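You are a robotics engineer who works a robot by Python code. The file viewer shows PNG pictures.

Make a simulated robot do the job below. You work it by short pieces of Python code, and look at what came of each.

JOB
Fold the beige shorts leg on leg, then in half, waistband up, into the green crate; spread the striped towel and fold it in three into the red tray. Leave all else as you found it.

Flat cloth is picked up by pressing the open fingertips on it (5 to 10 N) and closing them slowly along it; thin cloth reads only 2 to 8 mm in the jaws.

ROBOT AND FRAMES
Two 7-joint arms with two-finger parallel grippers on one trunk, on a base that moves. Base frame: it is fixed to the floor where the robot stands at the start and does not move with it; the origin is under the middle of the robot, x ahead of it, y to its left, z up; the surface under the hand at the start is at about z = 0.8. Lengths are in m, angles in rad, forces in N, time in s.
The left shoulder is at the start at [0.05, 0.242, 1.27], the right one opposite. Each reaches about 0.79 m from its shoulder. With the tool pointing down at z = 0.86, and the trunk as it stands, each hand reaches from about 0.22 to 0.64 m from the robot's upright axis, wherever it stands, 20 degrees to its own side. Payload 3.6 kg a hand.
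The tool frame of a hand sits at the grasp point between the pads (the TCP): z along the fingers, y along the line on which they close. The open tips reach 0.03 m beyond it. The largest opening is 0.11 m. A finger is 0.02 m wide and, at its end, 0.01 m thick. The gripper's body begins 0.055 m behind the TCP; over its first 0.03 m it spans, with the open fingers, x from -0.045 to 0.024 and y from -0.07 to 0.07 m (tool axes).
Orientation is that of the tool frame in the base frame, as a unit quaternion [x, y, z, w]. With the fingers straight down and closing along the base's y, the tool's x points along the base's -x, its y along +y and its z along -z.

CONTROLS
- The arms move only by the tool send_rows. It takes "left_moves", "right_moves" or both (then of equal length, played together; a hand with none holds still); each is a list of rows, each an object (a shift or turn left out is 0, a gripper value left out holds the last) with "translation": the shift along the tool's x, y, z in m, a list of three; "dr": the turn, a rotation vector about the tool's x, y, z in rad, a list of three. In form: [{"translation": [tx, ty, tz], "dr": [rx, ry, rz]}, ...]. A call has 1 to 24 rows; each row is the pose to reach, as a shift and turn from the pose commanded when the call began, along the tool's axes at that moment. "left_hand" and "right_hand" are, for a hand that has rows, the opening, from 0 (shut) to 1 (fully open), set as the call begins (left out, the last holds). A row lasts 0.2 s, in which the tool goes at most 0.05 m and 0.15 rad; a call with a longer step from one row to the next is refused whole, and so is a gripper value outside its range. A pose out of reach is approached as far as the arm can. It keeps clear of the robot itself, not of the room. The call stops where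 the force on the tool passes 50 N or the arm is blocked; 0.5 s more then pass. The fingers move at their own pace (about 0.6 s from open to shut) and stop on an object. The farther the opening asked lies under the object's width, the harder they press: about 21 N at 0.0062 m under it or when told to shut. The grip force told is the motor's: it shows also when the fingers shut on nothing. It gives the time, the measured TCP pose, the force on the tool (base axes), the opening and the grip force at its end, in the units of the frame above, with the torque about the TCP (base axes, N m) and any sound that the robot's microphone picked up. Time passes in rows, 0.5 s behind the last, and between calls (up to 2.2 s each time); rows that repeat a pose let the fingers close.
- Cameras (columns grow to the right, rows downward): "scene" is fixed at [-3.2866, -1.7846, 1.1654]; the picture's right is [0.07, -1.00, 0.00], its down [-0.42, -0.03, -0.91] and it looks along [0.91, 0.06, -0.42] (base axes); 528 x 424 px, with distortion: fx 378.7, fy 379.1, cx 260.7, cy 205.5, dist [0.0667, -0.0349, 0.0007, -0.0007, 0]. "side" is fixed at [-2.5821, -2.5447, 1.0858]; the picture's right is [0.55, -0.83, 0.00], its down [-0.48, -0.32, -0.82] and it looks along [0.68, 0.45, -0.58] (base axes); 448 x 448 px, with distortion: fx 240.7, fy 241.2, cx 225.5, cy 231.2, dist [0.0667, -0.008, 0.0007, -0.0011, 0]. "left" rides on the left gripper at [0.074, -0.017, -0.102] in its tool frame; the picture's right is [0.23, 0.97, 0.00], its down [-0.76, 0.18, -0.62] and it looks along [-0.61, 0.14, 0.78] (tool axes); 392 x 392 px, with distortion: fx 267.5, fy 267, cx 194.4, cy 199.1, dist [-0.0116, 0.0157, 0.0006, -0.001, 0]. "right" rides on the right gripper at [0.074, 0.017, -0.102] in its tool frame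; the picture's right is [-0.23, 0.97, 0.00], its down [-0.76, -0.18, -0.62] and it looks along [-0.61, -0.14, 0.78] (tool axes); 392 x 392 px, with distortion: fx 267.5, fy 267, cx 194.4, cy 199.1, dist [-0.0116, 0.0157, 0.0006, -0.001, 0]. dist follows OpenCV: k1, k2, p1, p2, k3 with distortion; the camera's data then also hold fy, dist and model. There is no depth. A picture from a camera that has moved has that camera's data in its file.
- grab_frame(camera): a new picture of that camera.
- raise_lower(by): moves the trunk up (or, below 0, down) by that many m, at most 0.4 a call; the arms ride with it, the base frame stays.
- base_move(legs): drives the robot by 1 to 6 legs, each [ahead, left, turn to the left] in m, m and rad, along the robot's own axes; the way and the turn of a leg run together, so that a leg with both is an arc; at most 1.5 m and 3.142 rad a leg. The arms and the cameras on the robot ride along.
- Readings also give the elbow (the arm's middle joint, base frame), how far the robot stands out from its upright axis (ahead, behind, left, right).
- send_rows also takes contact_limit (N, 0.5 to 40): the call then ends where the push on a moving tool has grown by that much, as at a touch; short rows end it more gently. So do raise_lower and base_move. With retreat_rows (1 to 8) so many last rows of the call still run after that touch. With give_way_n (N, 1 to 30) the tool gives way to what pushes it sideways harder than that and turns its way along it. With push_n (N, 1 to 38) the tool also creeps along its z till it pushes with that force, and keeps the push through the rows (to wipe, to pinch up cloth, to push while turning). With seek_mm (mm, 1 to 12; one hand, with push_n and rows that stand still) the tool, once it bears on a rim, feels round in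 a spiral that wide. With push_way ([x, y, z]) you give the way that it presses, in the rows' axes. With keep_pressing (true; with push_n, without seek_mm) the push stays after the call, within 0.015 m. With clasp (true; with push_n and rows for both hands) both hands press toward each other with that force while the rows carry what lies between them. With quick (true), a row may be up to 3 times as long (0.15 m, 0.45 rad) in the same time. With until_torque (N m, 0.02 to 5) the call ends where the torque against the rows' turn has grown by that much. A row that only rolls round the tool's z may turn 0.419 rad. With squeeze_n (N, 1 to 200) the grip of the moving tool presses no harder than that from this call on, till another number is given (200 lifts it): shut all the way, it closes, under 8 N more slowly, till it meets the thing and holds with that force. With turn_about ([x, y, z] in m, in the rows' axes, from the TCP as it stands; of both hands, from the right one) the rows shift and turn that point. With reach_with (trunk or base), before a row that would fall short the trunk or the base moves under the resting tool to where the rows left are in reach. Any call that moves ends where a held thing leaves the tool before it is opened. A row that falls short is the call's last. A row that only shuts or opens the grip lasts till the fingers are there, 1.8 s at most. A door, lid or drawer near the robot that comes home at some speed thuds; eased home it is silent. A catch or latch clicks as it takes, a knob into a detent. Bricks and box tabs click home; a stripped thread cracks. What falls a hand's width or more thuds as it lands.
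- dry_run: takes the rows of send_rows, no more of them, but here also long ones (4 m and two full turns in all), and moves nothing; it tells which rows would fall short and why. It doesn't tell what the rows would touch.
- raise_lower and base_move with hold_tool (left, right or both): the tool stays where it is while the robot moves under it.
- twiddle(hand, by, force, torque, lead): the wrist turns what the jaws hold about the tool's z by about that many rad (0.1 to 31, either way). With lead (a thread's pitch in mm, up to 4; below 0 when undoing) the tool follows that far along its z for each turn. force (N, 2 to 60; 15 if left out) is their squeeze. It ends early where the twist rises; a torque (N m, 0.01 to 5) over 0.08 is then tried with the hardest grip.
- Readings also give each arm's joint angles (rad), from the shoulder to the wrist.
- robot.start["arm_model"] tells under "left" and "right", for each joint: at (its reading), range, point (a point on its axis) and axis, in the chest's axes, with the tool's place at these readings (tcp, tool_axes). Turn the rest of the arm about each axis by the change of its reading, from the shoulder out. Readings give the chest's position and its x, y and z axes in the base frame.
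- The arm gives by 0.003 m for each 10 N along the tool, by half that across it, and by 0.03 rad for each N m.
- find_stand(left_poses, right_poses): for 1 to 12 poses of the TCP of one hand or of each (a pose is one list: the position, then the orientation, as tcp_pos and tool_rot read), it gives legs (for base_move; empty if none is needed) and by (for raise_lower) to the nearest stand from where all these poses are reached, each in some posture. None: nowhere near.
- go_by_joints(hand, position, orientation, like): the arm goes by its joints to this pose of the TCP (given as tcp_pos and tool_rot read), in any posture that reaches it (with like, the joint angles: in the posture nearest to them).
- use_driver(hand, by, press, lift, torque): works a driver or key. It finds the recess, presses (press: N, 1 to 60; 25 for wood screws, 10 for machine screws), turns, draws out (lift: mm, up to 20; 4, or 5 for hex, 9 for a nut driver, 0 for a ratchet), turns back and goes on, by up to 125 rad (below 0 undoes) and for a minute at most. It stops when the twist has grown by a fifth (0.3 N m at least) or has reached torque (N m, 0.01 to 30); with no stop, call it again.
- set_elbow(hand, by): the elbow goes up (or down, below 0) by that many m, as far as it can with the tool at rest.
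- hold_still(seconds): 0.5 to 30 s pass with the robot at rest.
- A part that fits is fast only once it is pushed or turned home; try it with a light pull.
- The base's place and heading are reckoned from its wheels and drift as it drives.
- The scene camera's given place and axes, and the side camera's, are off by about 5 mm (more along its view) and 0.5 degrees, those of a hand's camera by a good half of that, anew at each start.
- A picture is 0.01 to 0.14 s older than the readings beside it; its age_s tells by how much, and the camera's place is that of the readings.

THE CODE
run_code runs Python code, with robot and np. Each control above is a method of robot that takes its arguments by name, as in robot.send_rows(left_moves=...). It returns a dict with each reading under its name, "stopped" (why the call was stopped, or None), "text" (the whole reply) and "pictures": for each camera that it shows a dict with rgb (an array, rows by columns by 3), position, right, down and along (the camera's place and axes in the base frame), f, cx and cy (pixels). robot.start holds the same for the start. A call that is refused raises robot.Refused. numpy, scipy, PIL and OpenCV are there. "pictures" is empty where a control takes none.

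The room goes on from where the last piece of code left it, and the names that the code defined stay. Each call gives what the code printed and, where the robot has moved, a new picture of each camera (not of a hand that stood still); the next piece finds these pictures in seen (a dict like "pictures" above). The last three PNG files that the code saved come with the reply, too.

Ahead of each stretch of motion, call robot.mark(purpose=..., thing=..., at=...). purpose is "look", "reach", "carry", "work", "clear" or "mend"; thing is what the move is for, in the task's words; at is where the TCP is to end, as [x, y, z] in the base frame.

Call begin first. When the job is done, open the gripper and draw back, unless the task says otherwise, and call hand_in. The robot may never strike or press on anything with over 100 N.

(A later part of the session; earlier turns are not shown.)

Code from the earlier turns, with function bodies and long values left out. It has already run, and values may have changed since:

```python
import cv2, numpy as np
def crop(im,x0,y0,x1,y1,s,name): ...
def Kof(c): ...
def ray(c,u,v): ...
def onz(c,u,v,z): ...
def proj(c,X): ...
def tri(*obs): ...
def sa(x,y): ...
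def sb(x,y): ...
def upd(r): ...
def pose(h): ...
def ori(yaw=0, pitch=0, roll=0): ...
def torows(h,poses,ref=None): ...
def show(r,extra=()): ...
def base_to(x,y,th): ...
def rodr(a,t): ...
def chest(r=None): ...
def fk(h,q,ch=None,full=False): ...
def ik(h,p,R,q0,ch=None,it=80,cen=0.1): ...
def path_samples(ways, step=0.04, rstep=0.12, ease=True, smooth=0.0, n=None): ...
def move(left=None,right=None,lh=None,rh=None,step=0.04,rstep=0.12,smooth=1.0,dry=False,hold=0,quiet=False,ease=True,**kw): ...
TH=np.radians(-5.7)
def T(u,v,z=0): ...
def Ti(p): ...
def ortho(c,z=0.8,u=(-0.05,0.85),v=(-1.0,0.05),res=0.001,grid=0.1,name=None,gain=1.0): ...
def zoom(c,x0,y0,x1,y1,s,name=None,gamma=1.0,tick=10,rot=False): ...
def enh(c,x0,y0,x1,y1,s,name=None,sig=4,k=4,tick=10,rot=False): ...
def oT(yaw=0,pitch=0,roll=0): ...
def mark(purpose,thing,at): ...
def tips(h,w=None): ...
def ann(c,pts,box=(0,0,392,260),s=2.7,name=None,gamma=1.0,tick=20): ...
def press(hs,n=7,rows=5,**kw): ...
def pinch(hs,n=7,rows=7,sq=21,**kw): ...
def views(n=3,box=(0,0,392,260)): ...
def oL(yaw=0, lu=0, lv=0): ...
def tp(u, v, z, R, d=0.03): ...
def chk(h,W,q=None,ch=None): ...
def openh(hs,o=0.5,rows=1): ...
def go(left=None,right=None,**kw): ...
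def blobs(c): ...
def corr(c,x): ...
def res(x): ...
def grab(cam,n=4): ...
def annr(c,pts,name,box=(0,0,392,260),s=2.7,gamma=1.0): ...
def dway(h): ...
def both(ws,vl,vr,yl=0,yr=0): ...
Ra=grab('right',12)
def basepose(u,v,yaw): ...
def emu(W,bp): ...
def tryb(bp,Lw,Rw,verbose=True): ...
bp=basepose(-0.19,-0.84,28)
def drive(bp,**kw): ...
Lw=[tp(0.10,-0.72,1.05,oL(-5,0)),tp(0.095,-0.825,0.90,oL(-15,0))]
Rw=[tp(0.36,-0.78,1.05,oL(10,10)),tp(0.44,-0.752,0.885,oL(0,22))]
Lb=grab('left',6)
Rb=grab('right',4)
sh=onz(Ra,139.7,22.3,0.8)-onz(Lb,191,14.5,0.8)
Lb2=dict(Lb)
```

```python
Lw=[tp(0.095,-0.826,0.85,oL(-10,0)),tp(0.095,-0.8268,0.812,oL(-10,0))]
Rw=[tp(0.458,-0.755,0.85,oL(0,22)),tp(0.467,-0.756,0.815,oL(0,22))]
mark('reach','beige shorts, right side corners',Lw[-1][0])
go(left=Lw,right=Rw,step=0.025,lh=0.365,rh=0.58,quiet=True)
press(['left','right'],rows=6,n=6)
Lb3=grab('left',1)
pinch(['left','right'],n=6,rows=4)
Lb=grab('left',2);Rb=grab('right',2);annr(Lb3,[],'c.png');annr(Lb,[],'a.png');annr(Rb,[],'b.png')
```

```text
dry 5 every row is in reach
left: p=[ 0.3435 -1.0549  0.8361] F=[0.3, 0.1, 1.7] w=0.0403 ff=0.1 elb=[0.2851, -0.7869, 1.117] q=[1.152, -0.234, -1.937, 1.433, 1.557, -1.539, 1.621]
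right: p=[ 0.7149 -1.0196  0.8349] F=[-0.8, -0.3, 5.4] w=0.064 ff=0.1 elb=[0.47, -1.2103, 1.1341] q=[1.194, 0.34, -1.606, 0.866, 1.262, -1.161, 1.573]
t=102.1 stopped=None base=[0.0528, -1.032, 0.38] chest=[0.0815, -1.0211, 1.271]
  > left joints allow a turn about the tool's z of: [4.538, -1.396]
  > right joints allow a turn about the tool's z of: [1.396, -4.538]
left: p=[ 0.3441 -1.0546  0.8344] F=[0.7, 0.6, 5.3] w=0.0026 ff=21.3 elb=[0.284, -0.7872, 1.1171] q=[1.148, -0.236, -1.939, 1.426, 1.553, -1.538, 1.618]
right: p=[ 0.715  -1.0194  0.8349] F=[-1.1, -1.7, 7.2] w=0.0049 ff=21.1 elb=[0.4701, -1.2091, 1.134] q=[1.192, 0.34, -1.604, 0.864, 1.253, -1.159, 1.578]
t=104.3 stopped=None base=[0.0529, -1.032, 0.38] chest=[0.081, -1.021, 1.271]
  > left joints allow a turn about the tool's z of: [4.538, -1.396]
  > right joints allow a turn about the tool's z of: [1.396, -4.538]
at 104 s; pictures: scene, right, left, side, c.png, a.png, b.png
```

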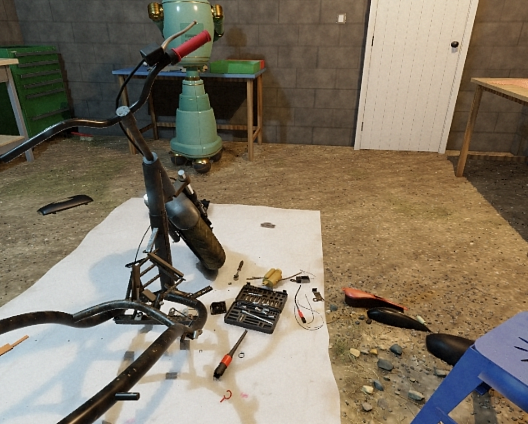

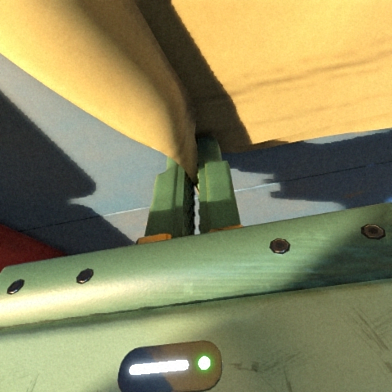

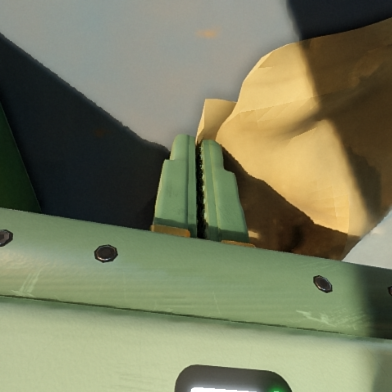

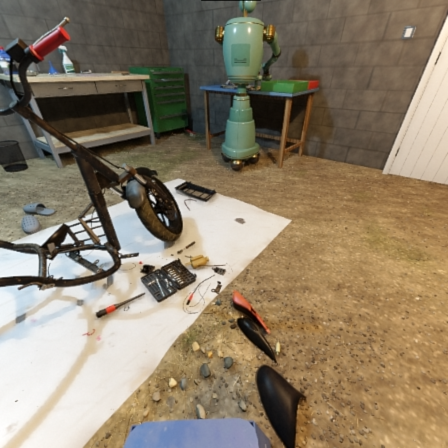

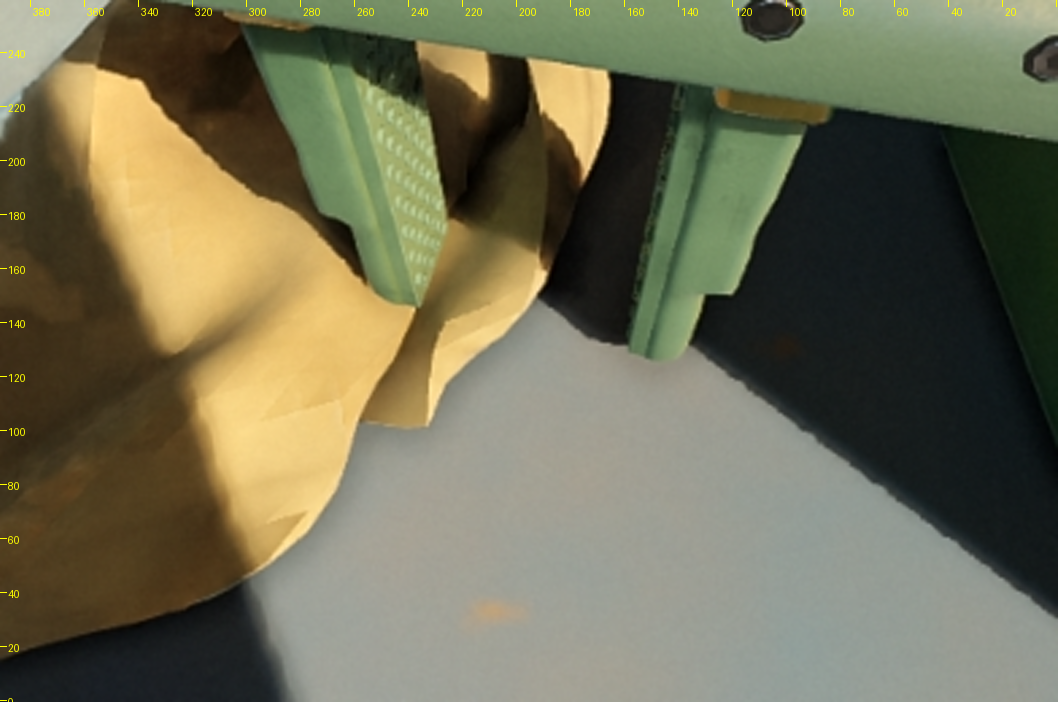

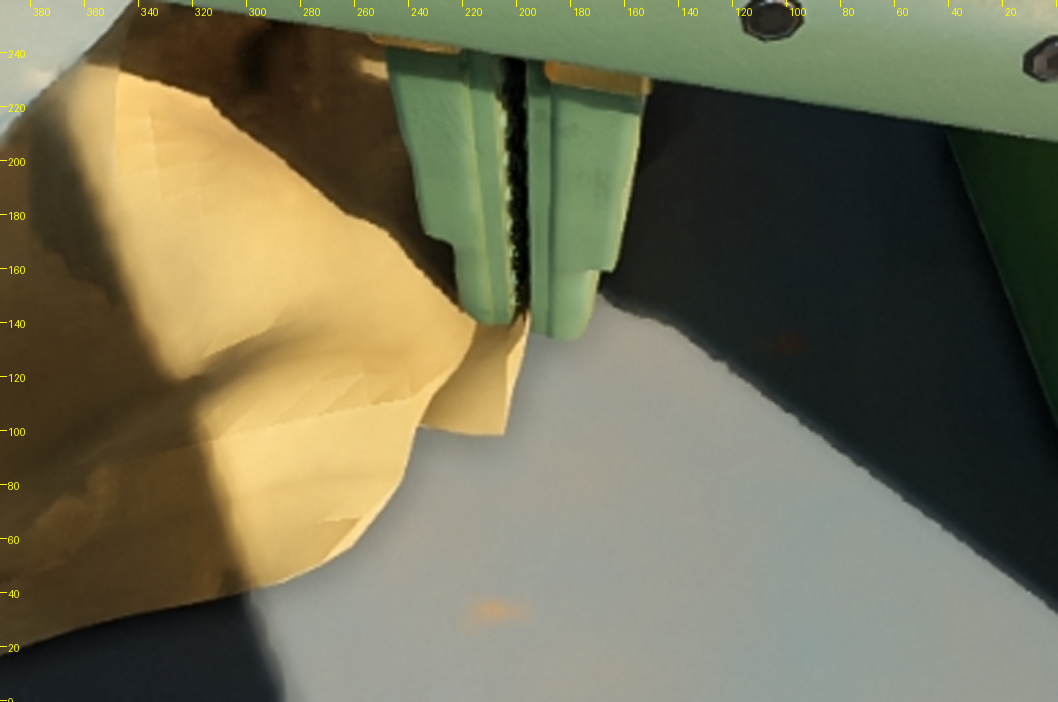

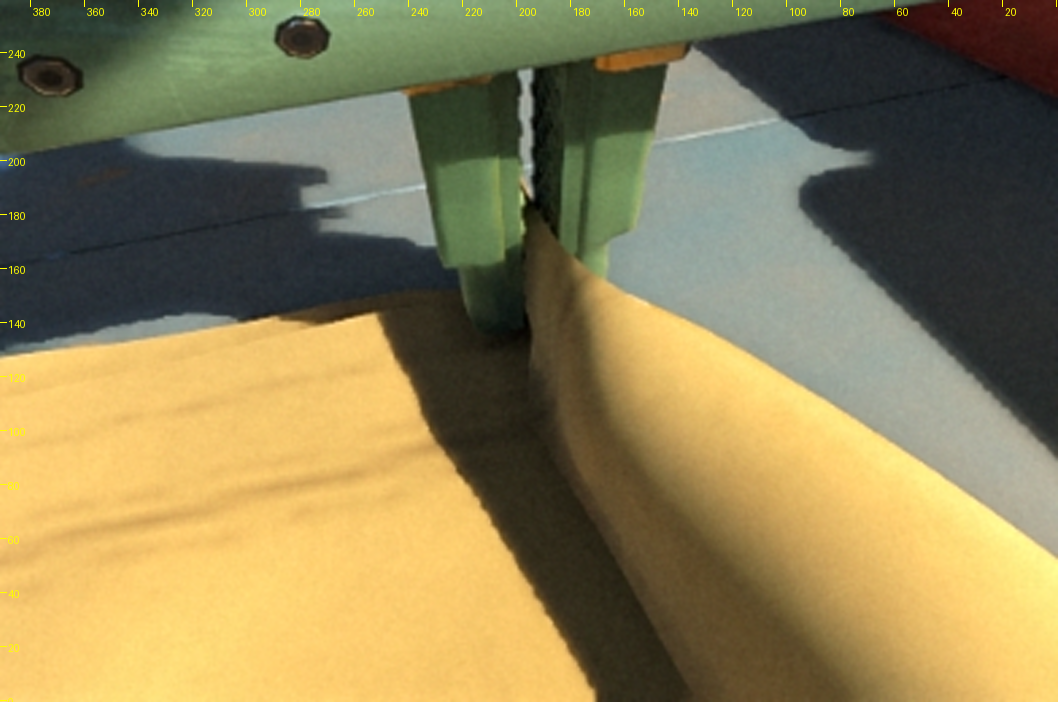

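```python
Lw=[tp(0.092,-0.838,0.85,oL(-10,0)),tp(0.09,-0.82,0.93,oL(-8,0)),tp(0.088,-0.772,1.0,oL(-5,0))]
Rw=[tp(0.466,-0.752,0.83,oL(0,22)),tp(0.466,-0.742,0.865,oL(0,23)),tp(0.466,-0.725,0.895,oL(0,24))]
mark('work','beige shorts: fold leg on leg',tp(0.075,-0.335,0.82,oL(0,0))[0])
go(left=Lw,right=Rw,step=0.025,lh=0,rh=0,squeeze_n=200)
L9,R9=views(2)
```

```text
dry 10 every row is in reach
left: p=[ 0.3417 -0.9978  1.0283] F=[0.5, 0.5, -0.5] w=0.0026 ff=21.1 elb=[0.314, -0.7119, 1.254] q=[1.62, -0.035, -1.705, 1.918, 2.028, -1.752, 1.934]
right: p=[ 0.712  -0.9892  0.9193] F=[-0.1, 0.0, -0.8] w=0.0047 ff=20.9 elb=[0.486, -1.218, 1.1701] q=[1.318, 0.386, -1.56, 1.091, 1.335, -1.424, 1.738]
t=106.6 stopped=None base=[0.0529, -1.032, 0.38] chest=[0.0823, -1.0206, 1.2698]
  > left joints allow a turn about the tool's z of: [5.411, 0.0]
  > right joints allow a turn about the tool's z of: [1.222, -4.712]
at 107 s; pictures: scene, right, left, side, a.png, b.png, c.png
```

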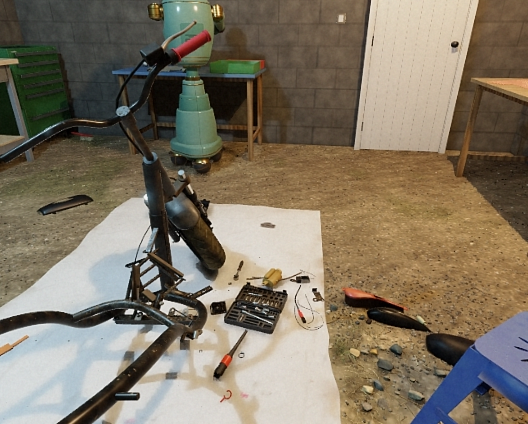

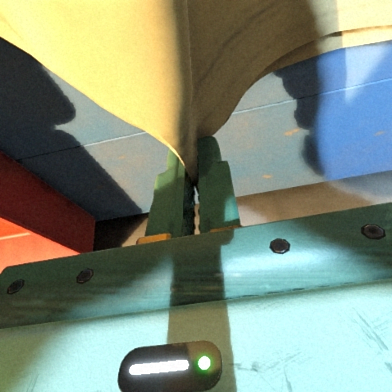

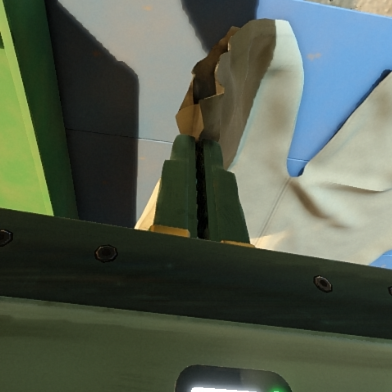

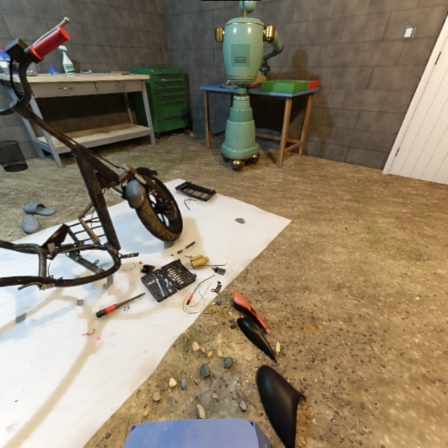

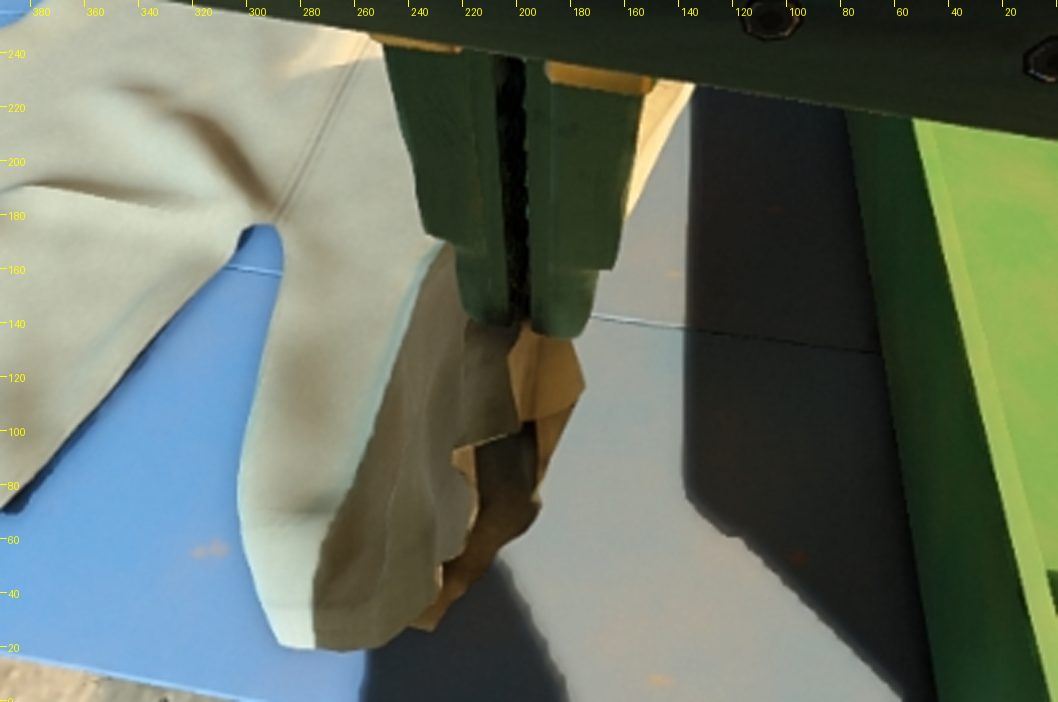

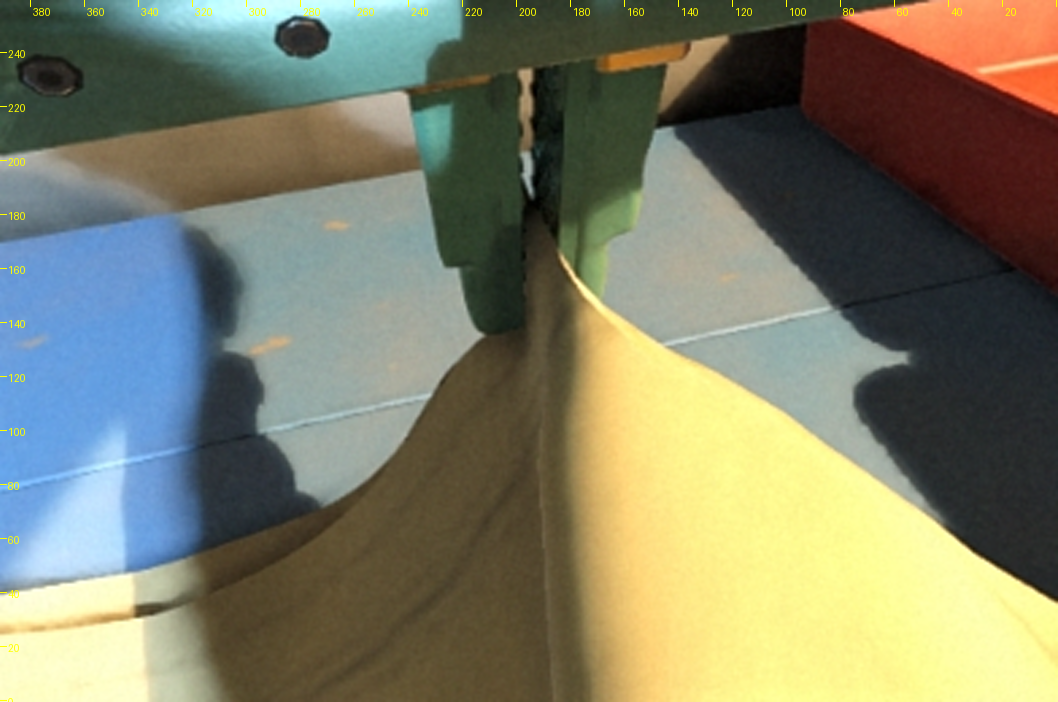

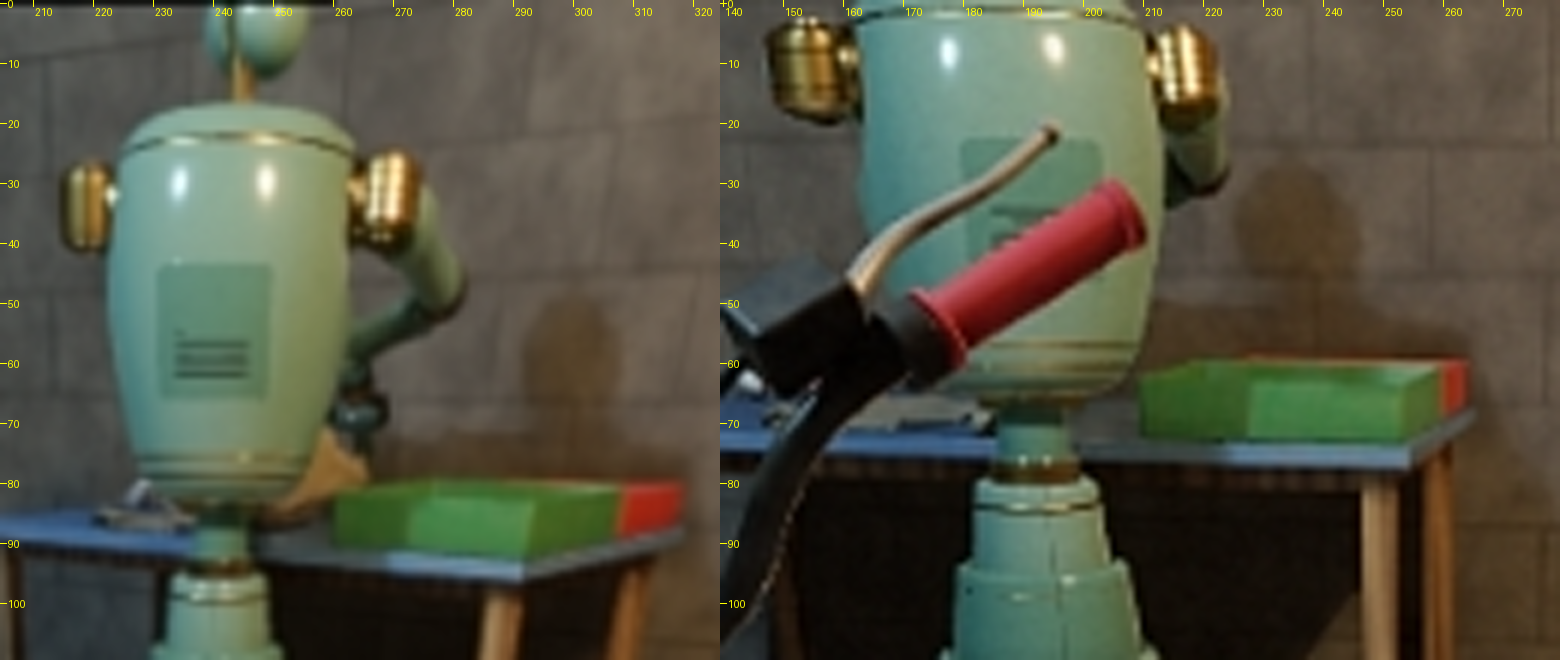

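```python
bp=basepose(-0.192,-0.575,27.5)
a=emu([tp(0.466,-0.432,0.818,oL(0,26))],bp);chk('right',a)
a=emu([tp(0.075,-0.345,0.818,oL(5,0,-30))],bp);chk('left',a)
drive(bp)
for h in ('left','right'): print(h,Ti(tips(h,0)[0]))
L9,R9=views(2)
```

```text
right [ 0.448 -0.691  0.845] [ 1.12  0.14 -1.33  0.71  1.01 -1.27  1.58] err 0.0 mg 0.54 [ 0.21 -0.91  1.11]
left [ 0.07  -0.589  0.844] [ 0.85  0.67 -1.37  1.73  1.76 -1.31  0.88] err 0.0 mg 0.79 [-0.17 -0.36  1.08]
left: p=[ 0.3657 -0.7323  1.028 ] F=[0.2, 0.2, -0.5] w=0.0026 ff=20.8 elb=[0.3391, -0.4471, 1.2539] q=[1.62, -0.037, -1.707, 1.916, 2.028, -1.752, 1.934]
right: p=[ 0.7362 -0.7241  0.919 ] F=[0.0, -0.1, -0.7] w=0.0047 ff=20.9 elb=[0.51, -0.953, 1.1699] q=[1.318, 0.386, -1.56, 1.091, 1.333, -1.424, 1.738]
t=109.4 stopped=None base=[0.0756, -0.762, 0.381] chest=[0.1066, -0.7545, 1.27]
base in table [-0.2015 -0.5628] 27.529691994484367
left [ 0.0843 -0.5045  0.998 ]
right [ 0.4642 -0.4596  0.8916]
at 110 s; pictures: scene, right, left, side, a.png, b.png, c.png
```

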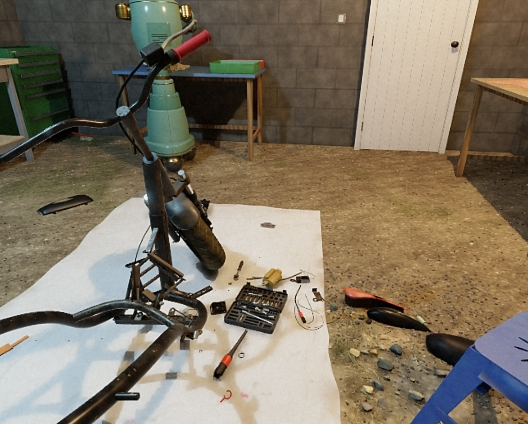

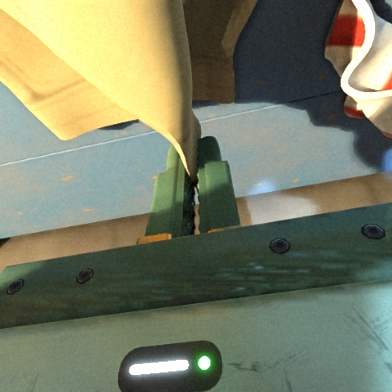

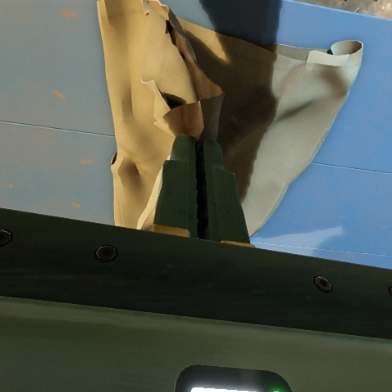

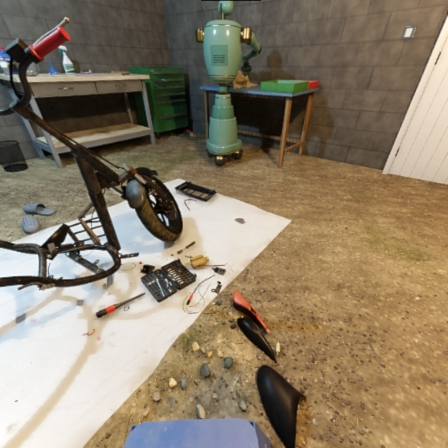

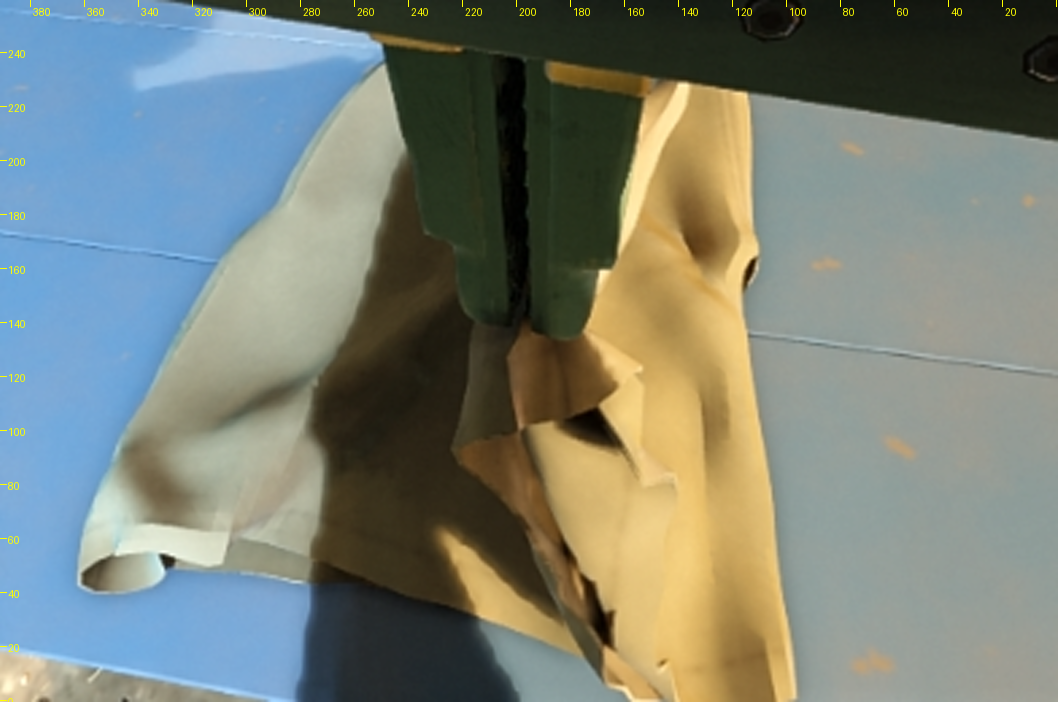

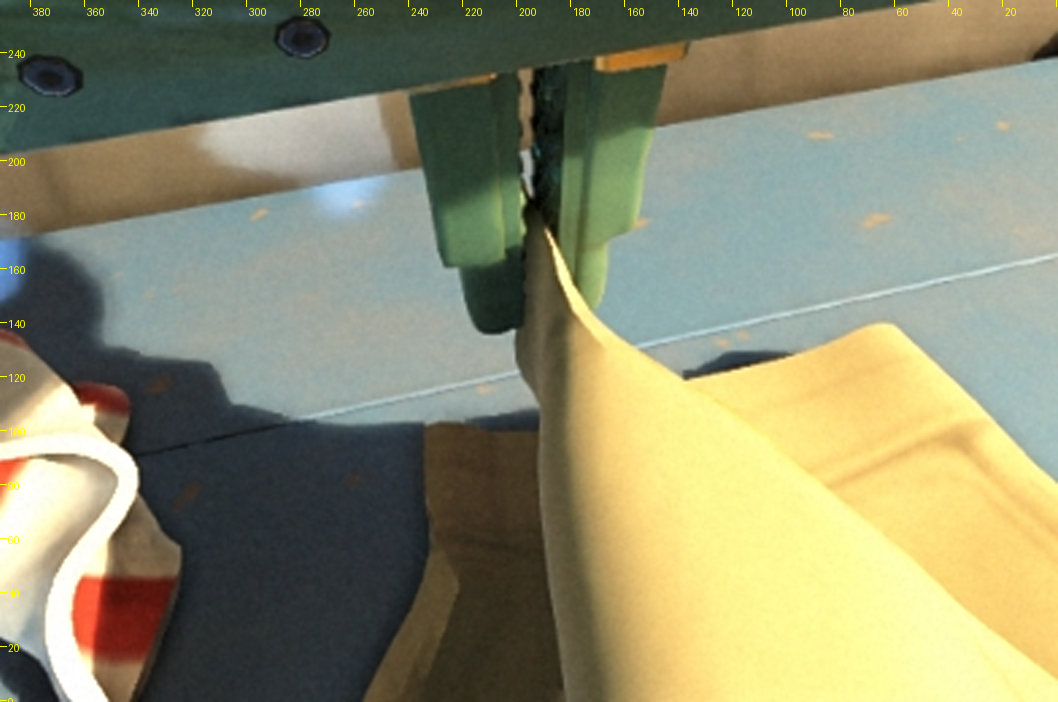

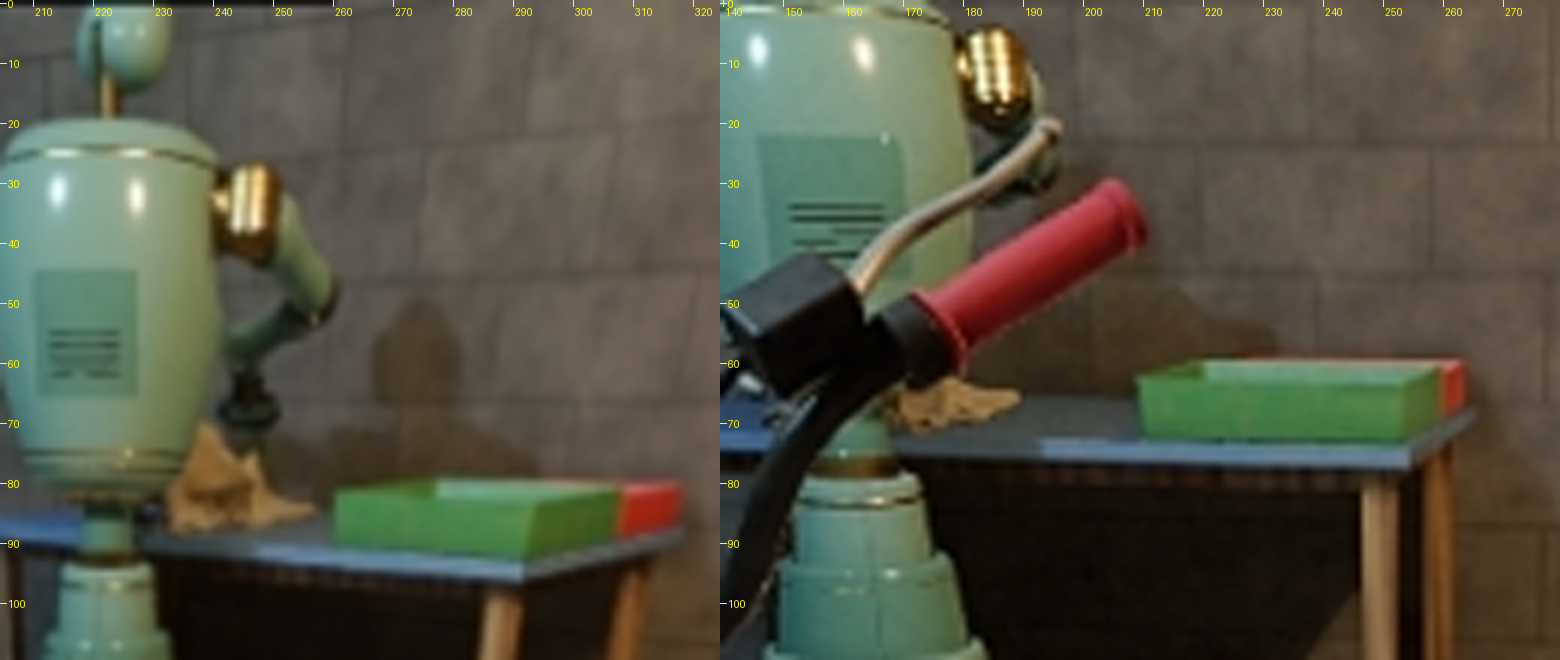

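```python
ortho(L9,name='a.png',u=(-0.05,0.55),v=(-0.8,-0.2),res=0.0007,z=0.805,grid=0.05);ortho(R9,name='b.png',u=(0.3,0.7),v=(-0.8,-0.2),res=0.0007,z=0.81,grid=0.05)
print('spots',Ti(onz(L9,85,162,0.8)),'(0.226,-0.631)',Ti(onz(R9,66,178,0.8)),'(0.575,-0.63)')
print('waist L',Ti(onz(R9,234,103,0.812)),Ti(onz(R9,234,103,0.825)),'fold',Ti(onz(R9,63,140,0.825)))
print('hem L',Ti(onz(L9,361,45,0.81)),Ti(onz(L9,347,95,0.805)))
```

```text
spots [ 0.2298 -0.6389  0.8   ] (0.226,-0.631) [ 0.5738 -0.6334  0.8   ] (0.575,-0.63)
waist L [ 0.5079 -0.4307  0.812 ] [ 0.4956 -0.4317  0.825 ] fold [ 0.4926 -0.5759  0.825 ]
hem L [ 0.0361 -0.3322  0.81  ] [ 0.0875 -0.3181  0.805 ]
at 110 s; pictures: a.png, b.png
```

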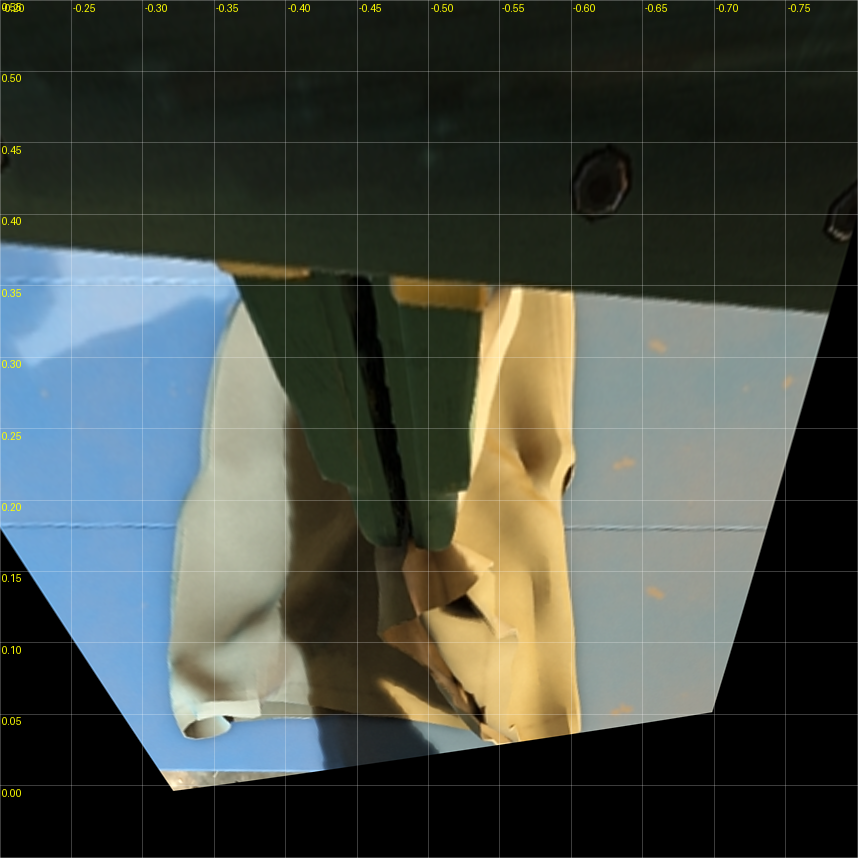

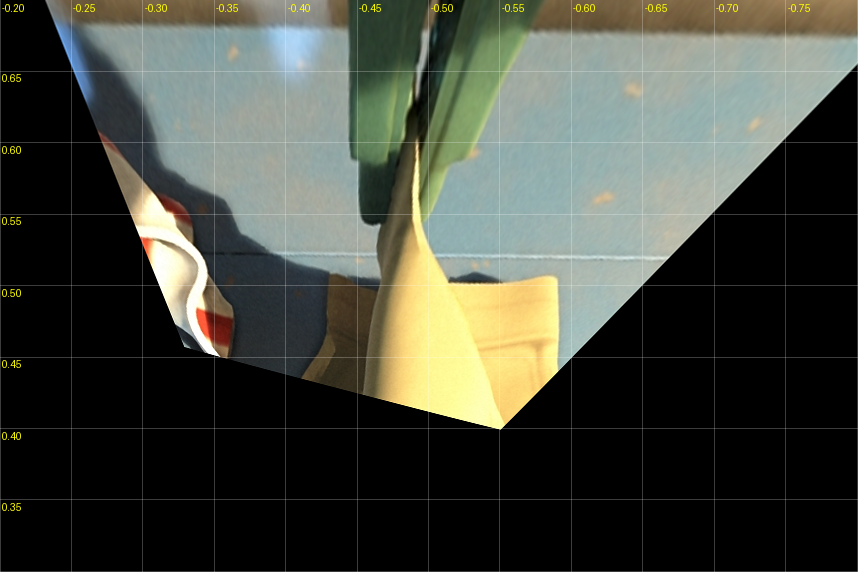

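```python
Lw=[tp(0.08,-0.42,0.95,oL(0,0,-12)),tp(0.078,-0.355,0.875,oL(3,0,-28)),tp(0.078,-0.328,0.826,oL(5,0,-38))]
Rw=[tp(0.466,-0.452,0.875,oL(0,25,-3)),tp(0.468,-0.445,0.85,oL(0,27,-6)),tp(0.468,-0.442,0.826,oL(0,28,-8))]
mark('work','beige shorts: fold leg on leg',Lw[-1][0])
go(left=Lw,right=Rw,step=0.025)
L9,R9=views(2)
```

```text
dry 12 every row is in reach
left: p=[ 0.3786 -0.5386  0.8501] F=[-0.3, 0.0, 0.2] w=0.0026 ff=21.3 elb=[0.153, -0.2881, 1.0991] q=[0.92, 0.688, -1.428, 1.621, 1.993, -1.213, 0.641]
right: p=[ 0.7397 -0.7037  0.8519] F=[-0.1, -0.4, -0.1] w=0.0047 ff=21.0 elb=[0.475, -0.866, 1.1359] q=[1.218, 0.082, -1.618, 0.6, 1.189, -1.297, 1.642]
t=112.9 stopped=None base=[0.0755, -0.7623, 0.381] chest=[0.1064, -0.7552, 1.2709]
  > left joints allow a turn about the tool's z of: [3.84, -3.142]
  > right joints allow a turn about the tool's z of: [1.396, -4.538]
at 113 s; pictures: scene, right, left, side, a.png, b.png, c.png
```

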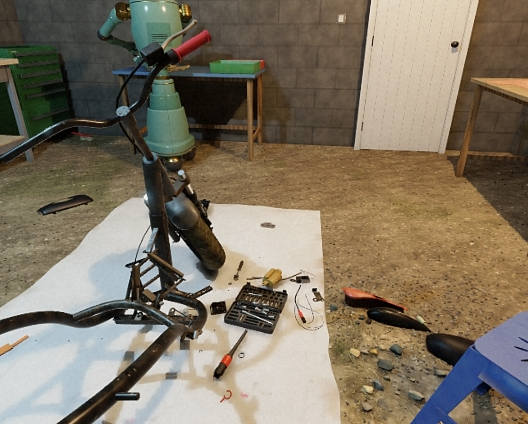

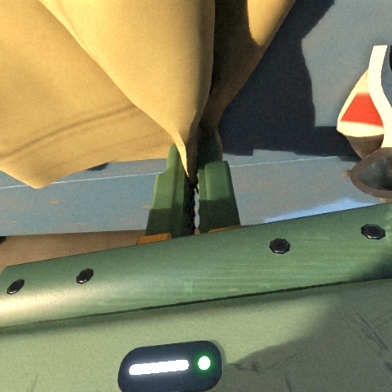

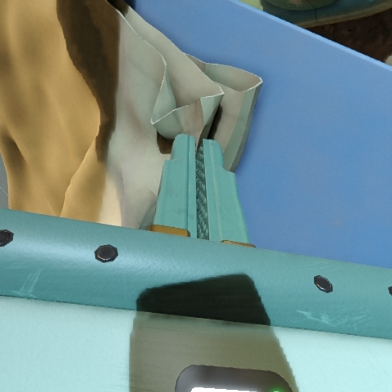

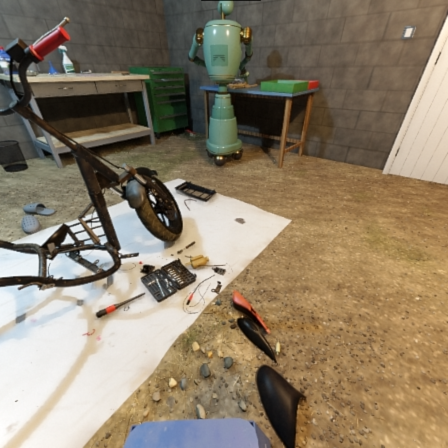

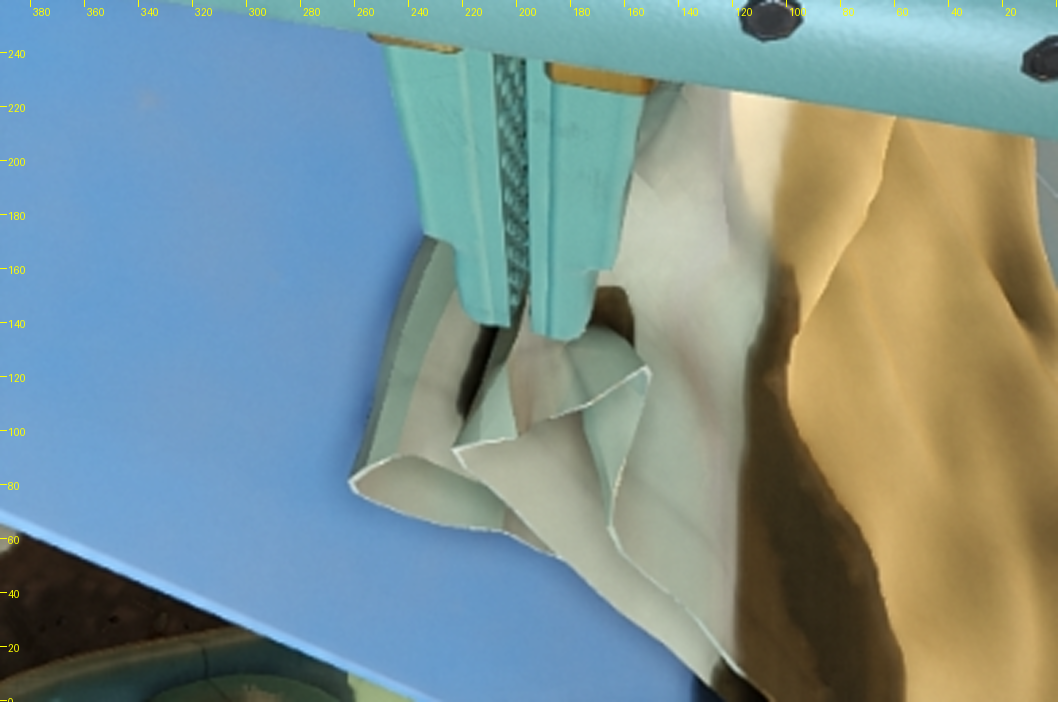

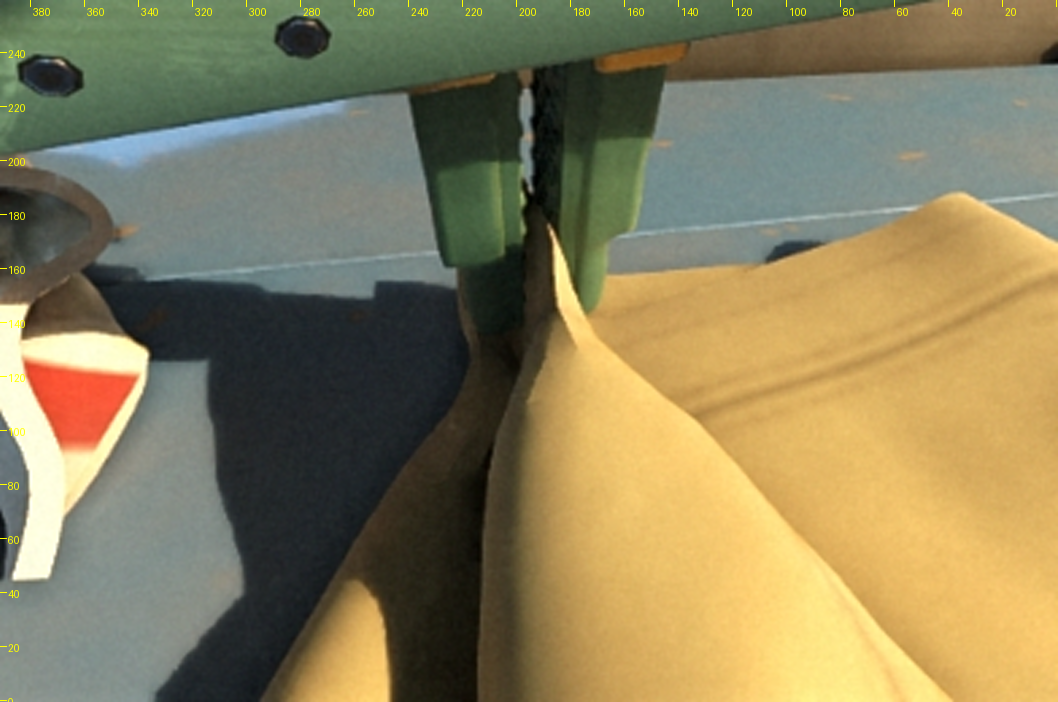

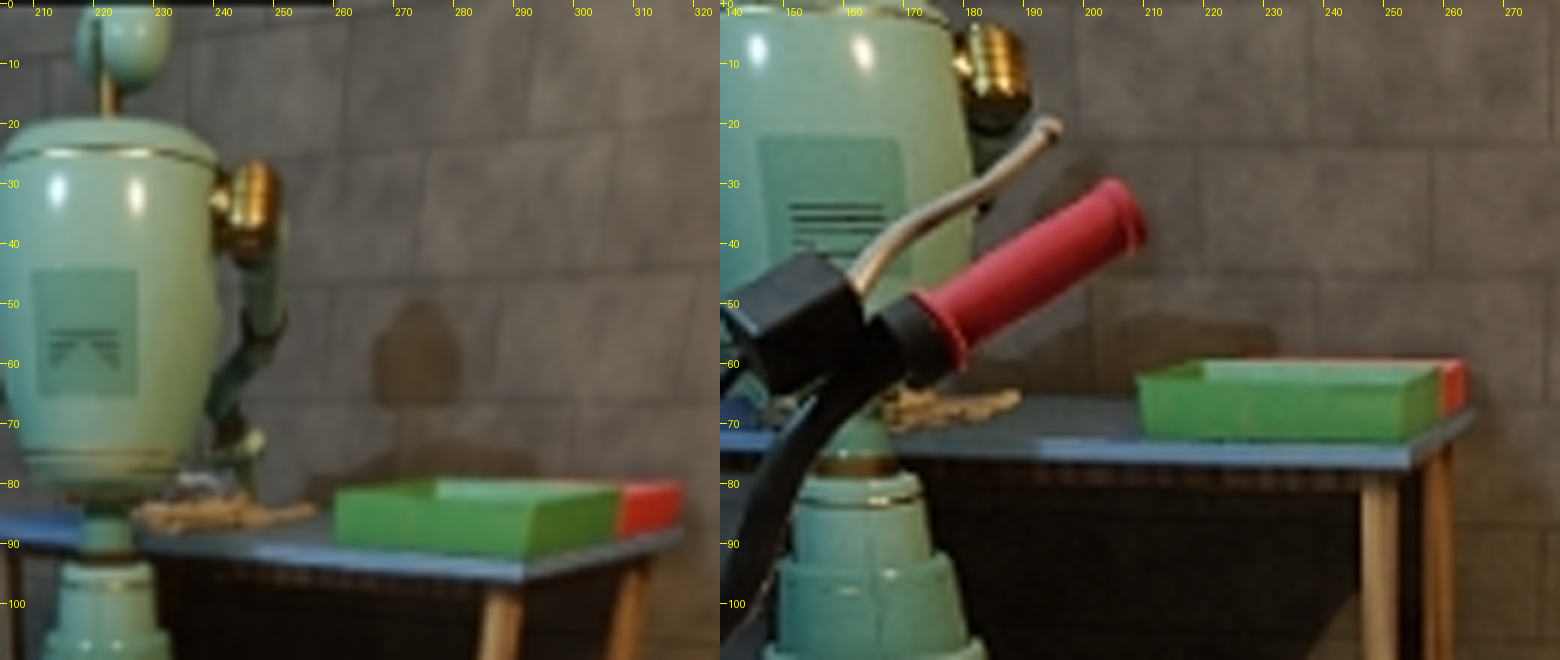

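```python
L1w=[tp(0.078,-0.315,0.824,oL(5,0,-38))];R1w=[tp(0.468,-0.440,0.824,oL(0,28,-8))]
Lw=[tp(0.078,-0.29,0.865,oL(5,0,-34)),(T(0.12,-0.30,1.02),oL(-5,0,-12)),(T(0.13,-0.34,1.15),oL(-15,-3,-3))]
Rw=[tp(0.455,-0.425,0.875,oL(0,28,-6)),(T(0.34,-0.50,1.03),oL(12,10,0)),(T(0.20,-0.60,1.15),oL(25,0,0))]
r=move(left=L1w+Lw,right=R1w+Rw,dry=True)
if 'every row' in r['text']:
    move(left=L1w,right=R1w,quiet=True)
    mark('clear','beige shorts',Lw[-1][0])
    openh(['left','right'],0.25)
    move(left=Lw,right=Rw,step=0.035)
    La=grab('left',6);Ra=grab('right',6)
    ortho(La,name='a.png',u=(-0.05,0.6),v=(-0.8,-0.15),res=0.0007,z=0.812,grid=0.05);ortho(Ra,name='b.png',u=(-0.05,0.6),v=(-0.8,-0.15),res=0.0007,z=0.812,grid=0.05)
```

```text
dry 13 every row is in reach
left: p=[ 0.4274 -0.5736  1.1492] F=[0.1, 0.1, 0.2] w=0.0276 ff=0.0 elb=[0.2731, -0.3271, 1.3272] q=[1.854, 0.405, -1.574, 1.845, 2.457, -1.922, 1.33]
right: p=[ 0.4691 -0.8362  1.1494] F=[0.1, 0.2, -0.7] w=0.0278 ff=0.0 elb=[0.485, -1.1231, 1.31] q=[1.854, 0.96, -1.518, 2.304, 2.477, -2.04, 2.084]
t=117.7 stopped=None base=[0.0755, -0.7623, 0.381] chest=[0.1067, -0.7554, 1.2697]
  > left joints allow a turn about the tool's z of: [5.061, -2.443]
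  > right joints allow a turn about the tool's z of: [1.571, -5.585]
at 118 s; pictures: scene, right, left, side, a.png, b.png
```

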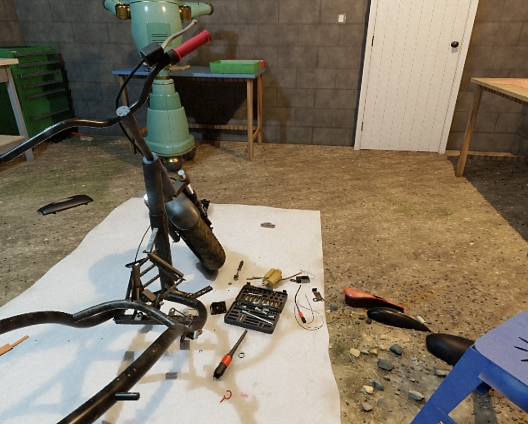

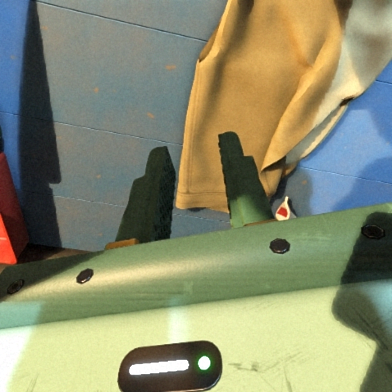

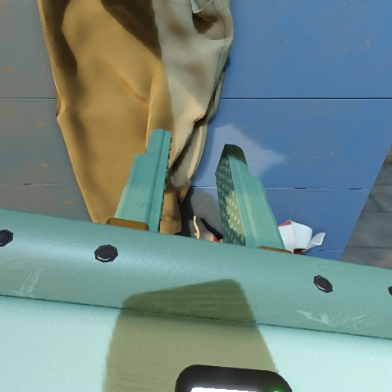

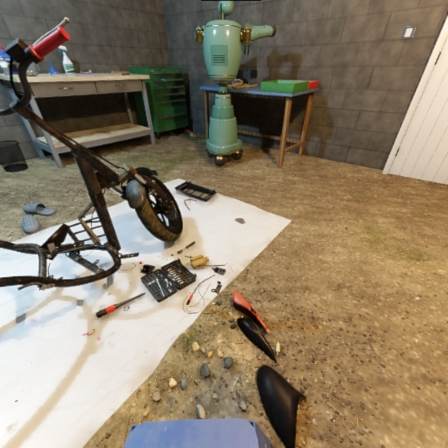

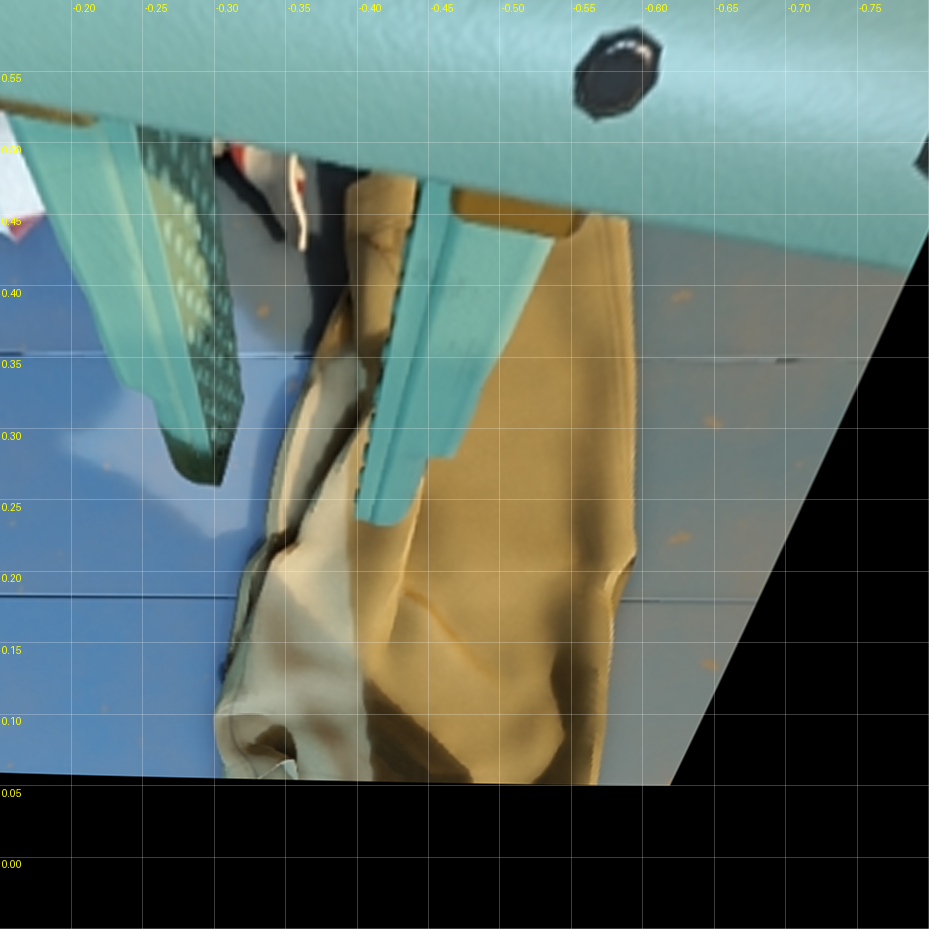

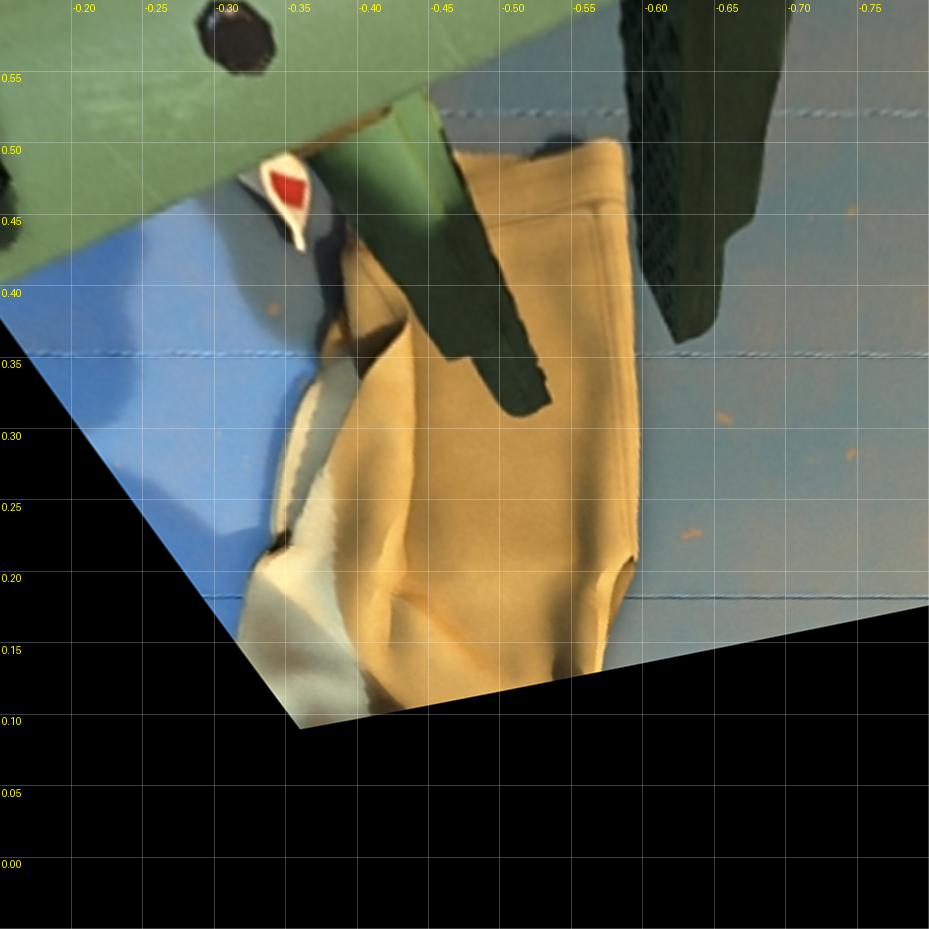

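```python
zoom(La,30,0,250,240,4.4,'a.png',rot=True);zoom(Ra,165,0,392,220,4.6,'b.png',rot=True,gamma=1.2)
```

```text
at 118 s; pictures: a.png, b.png
```

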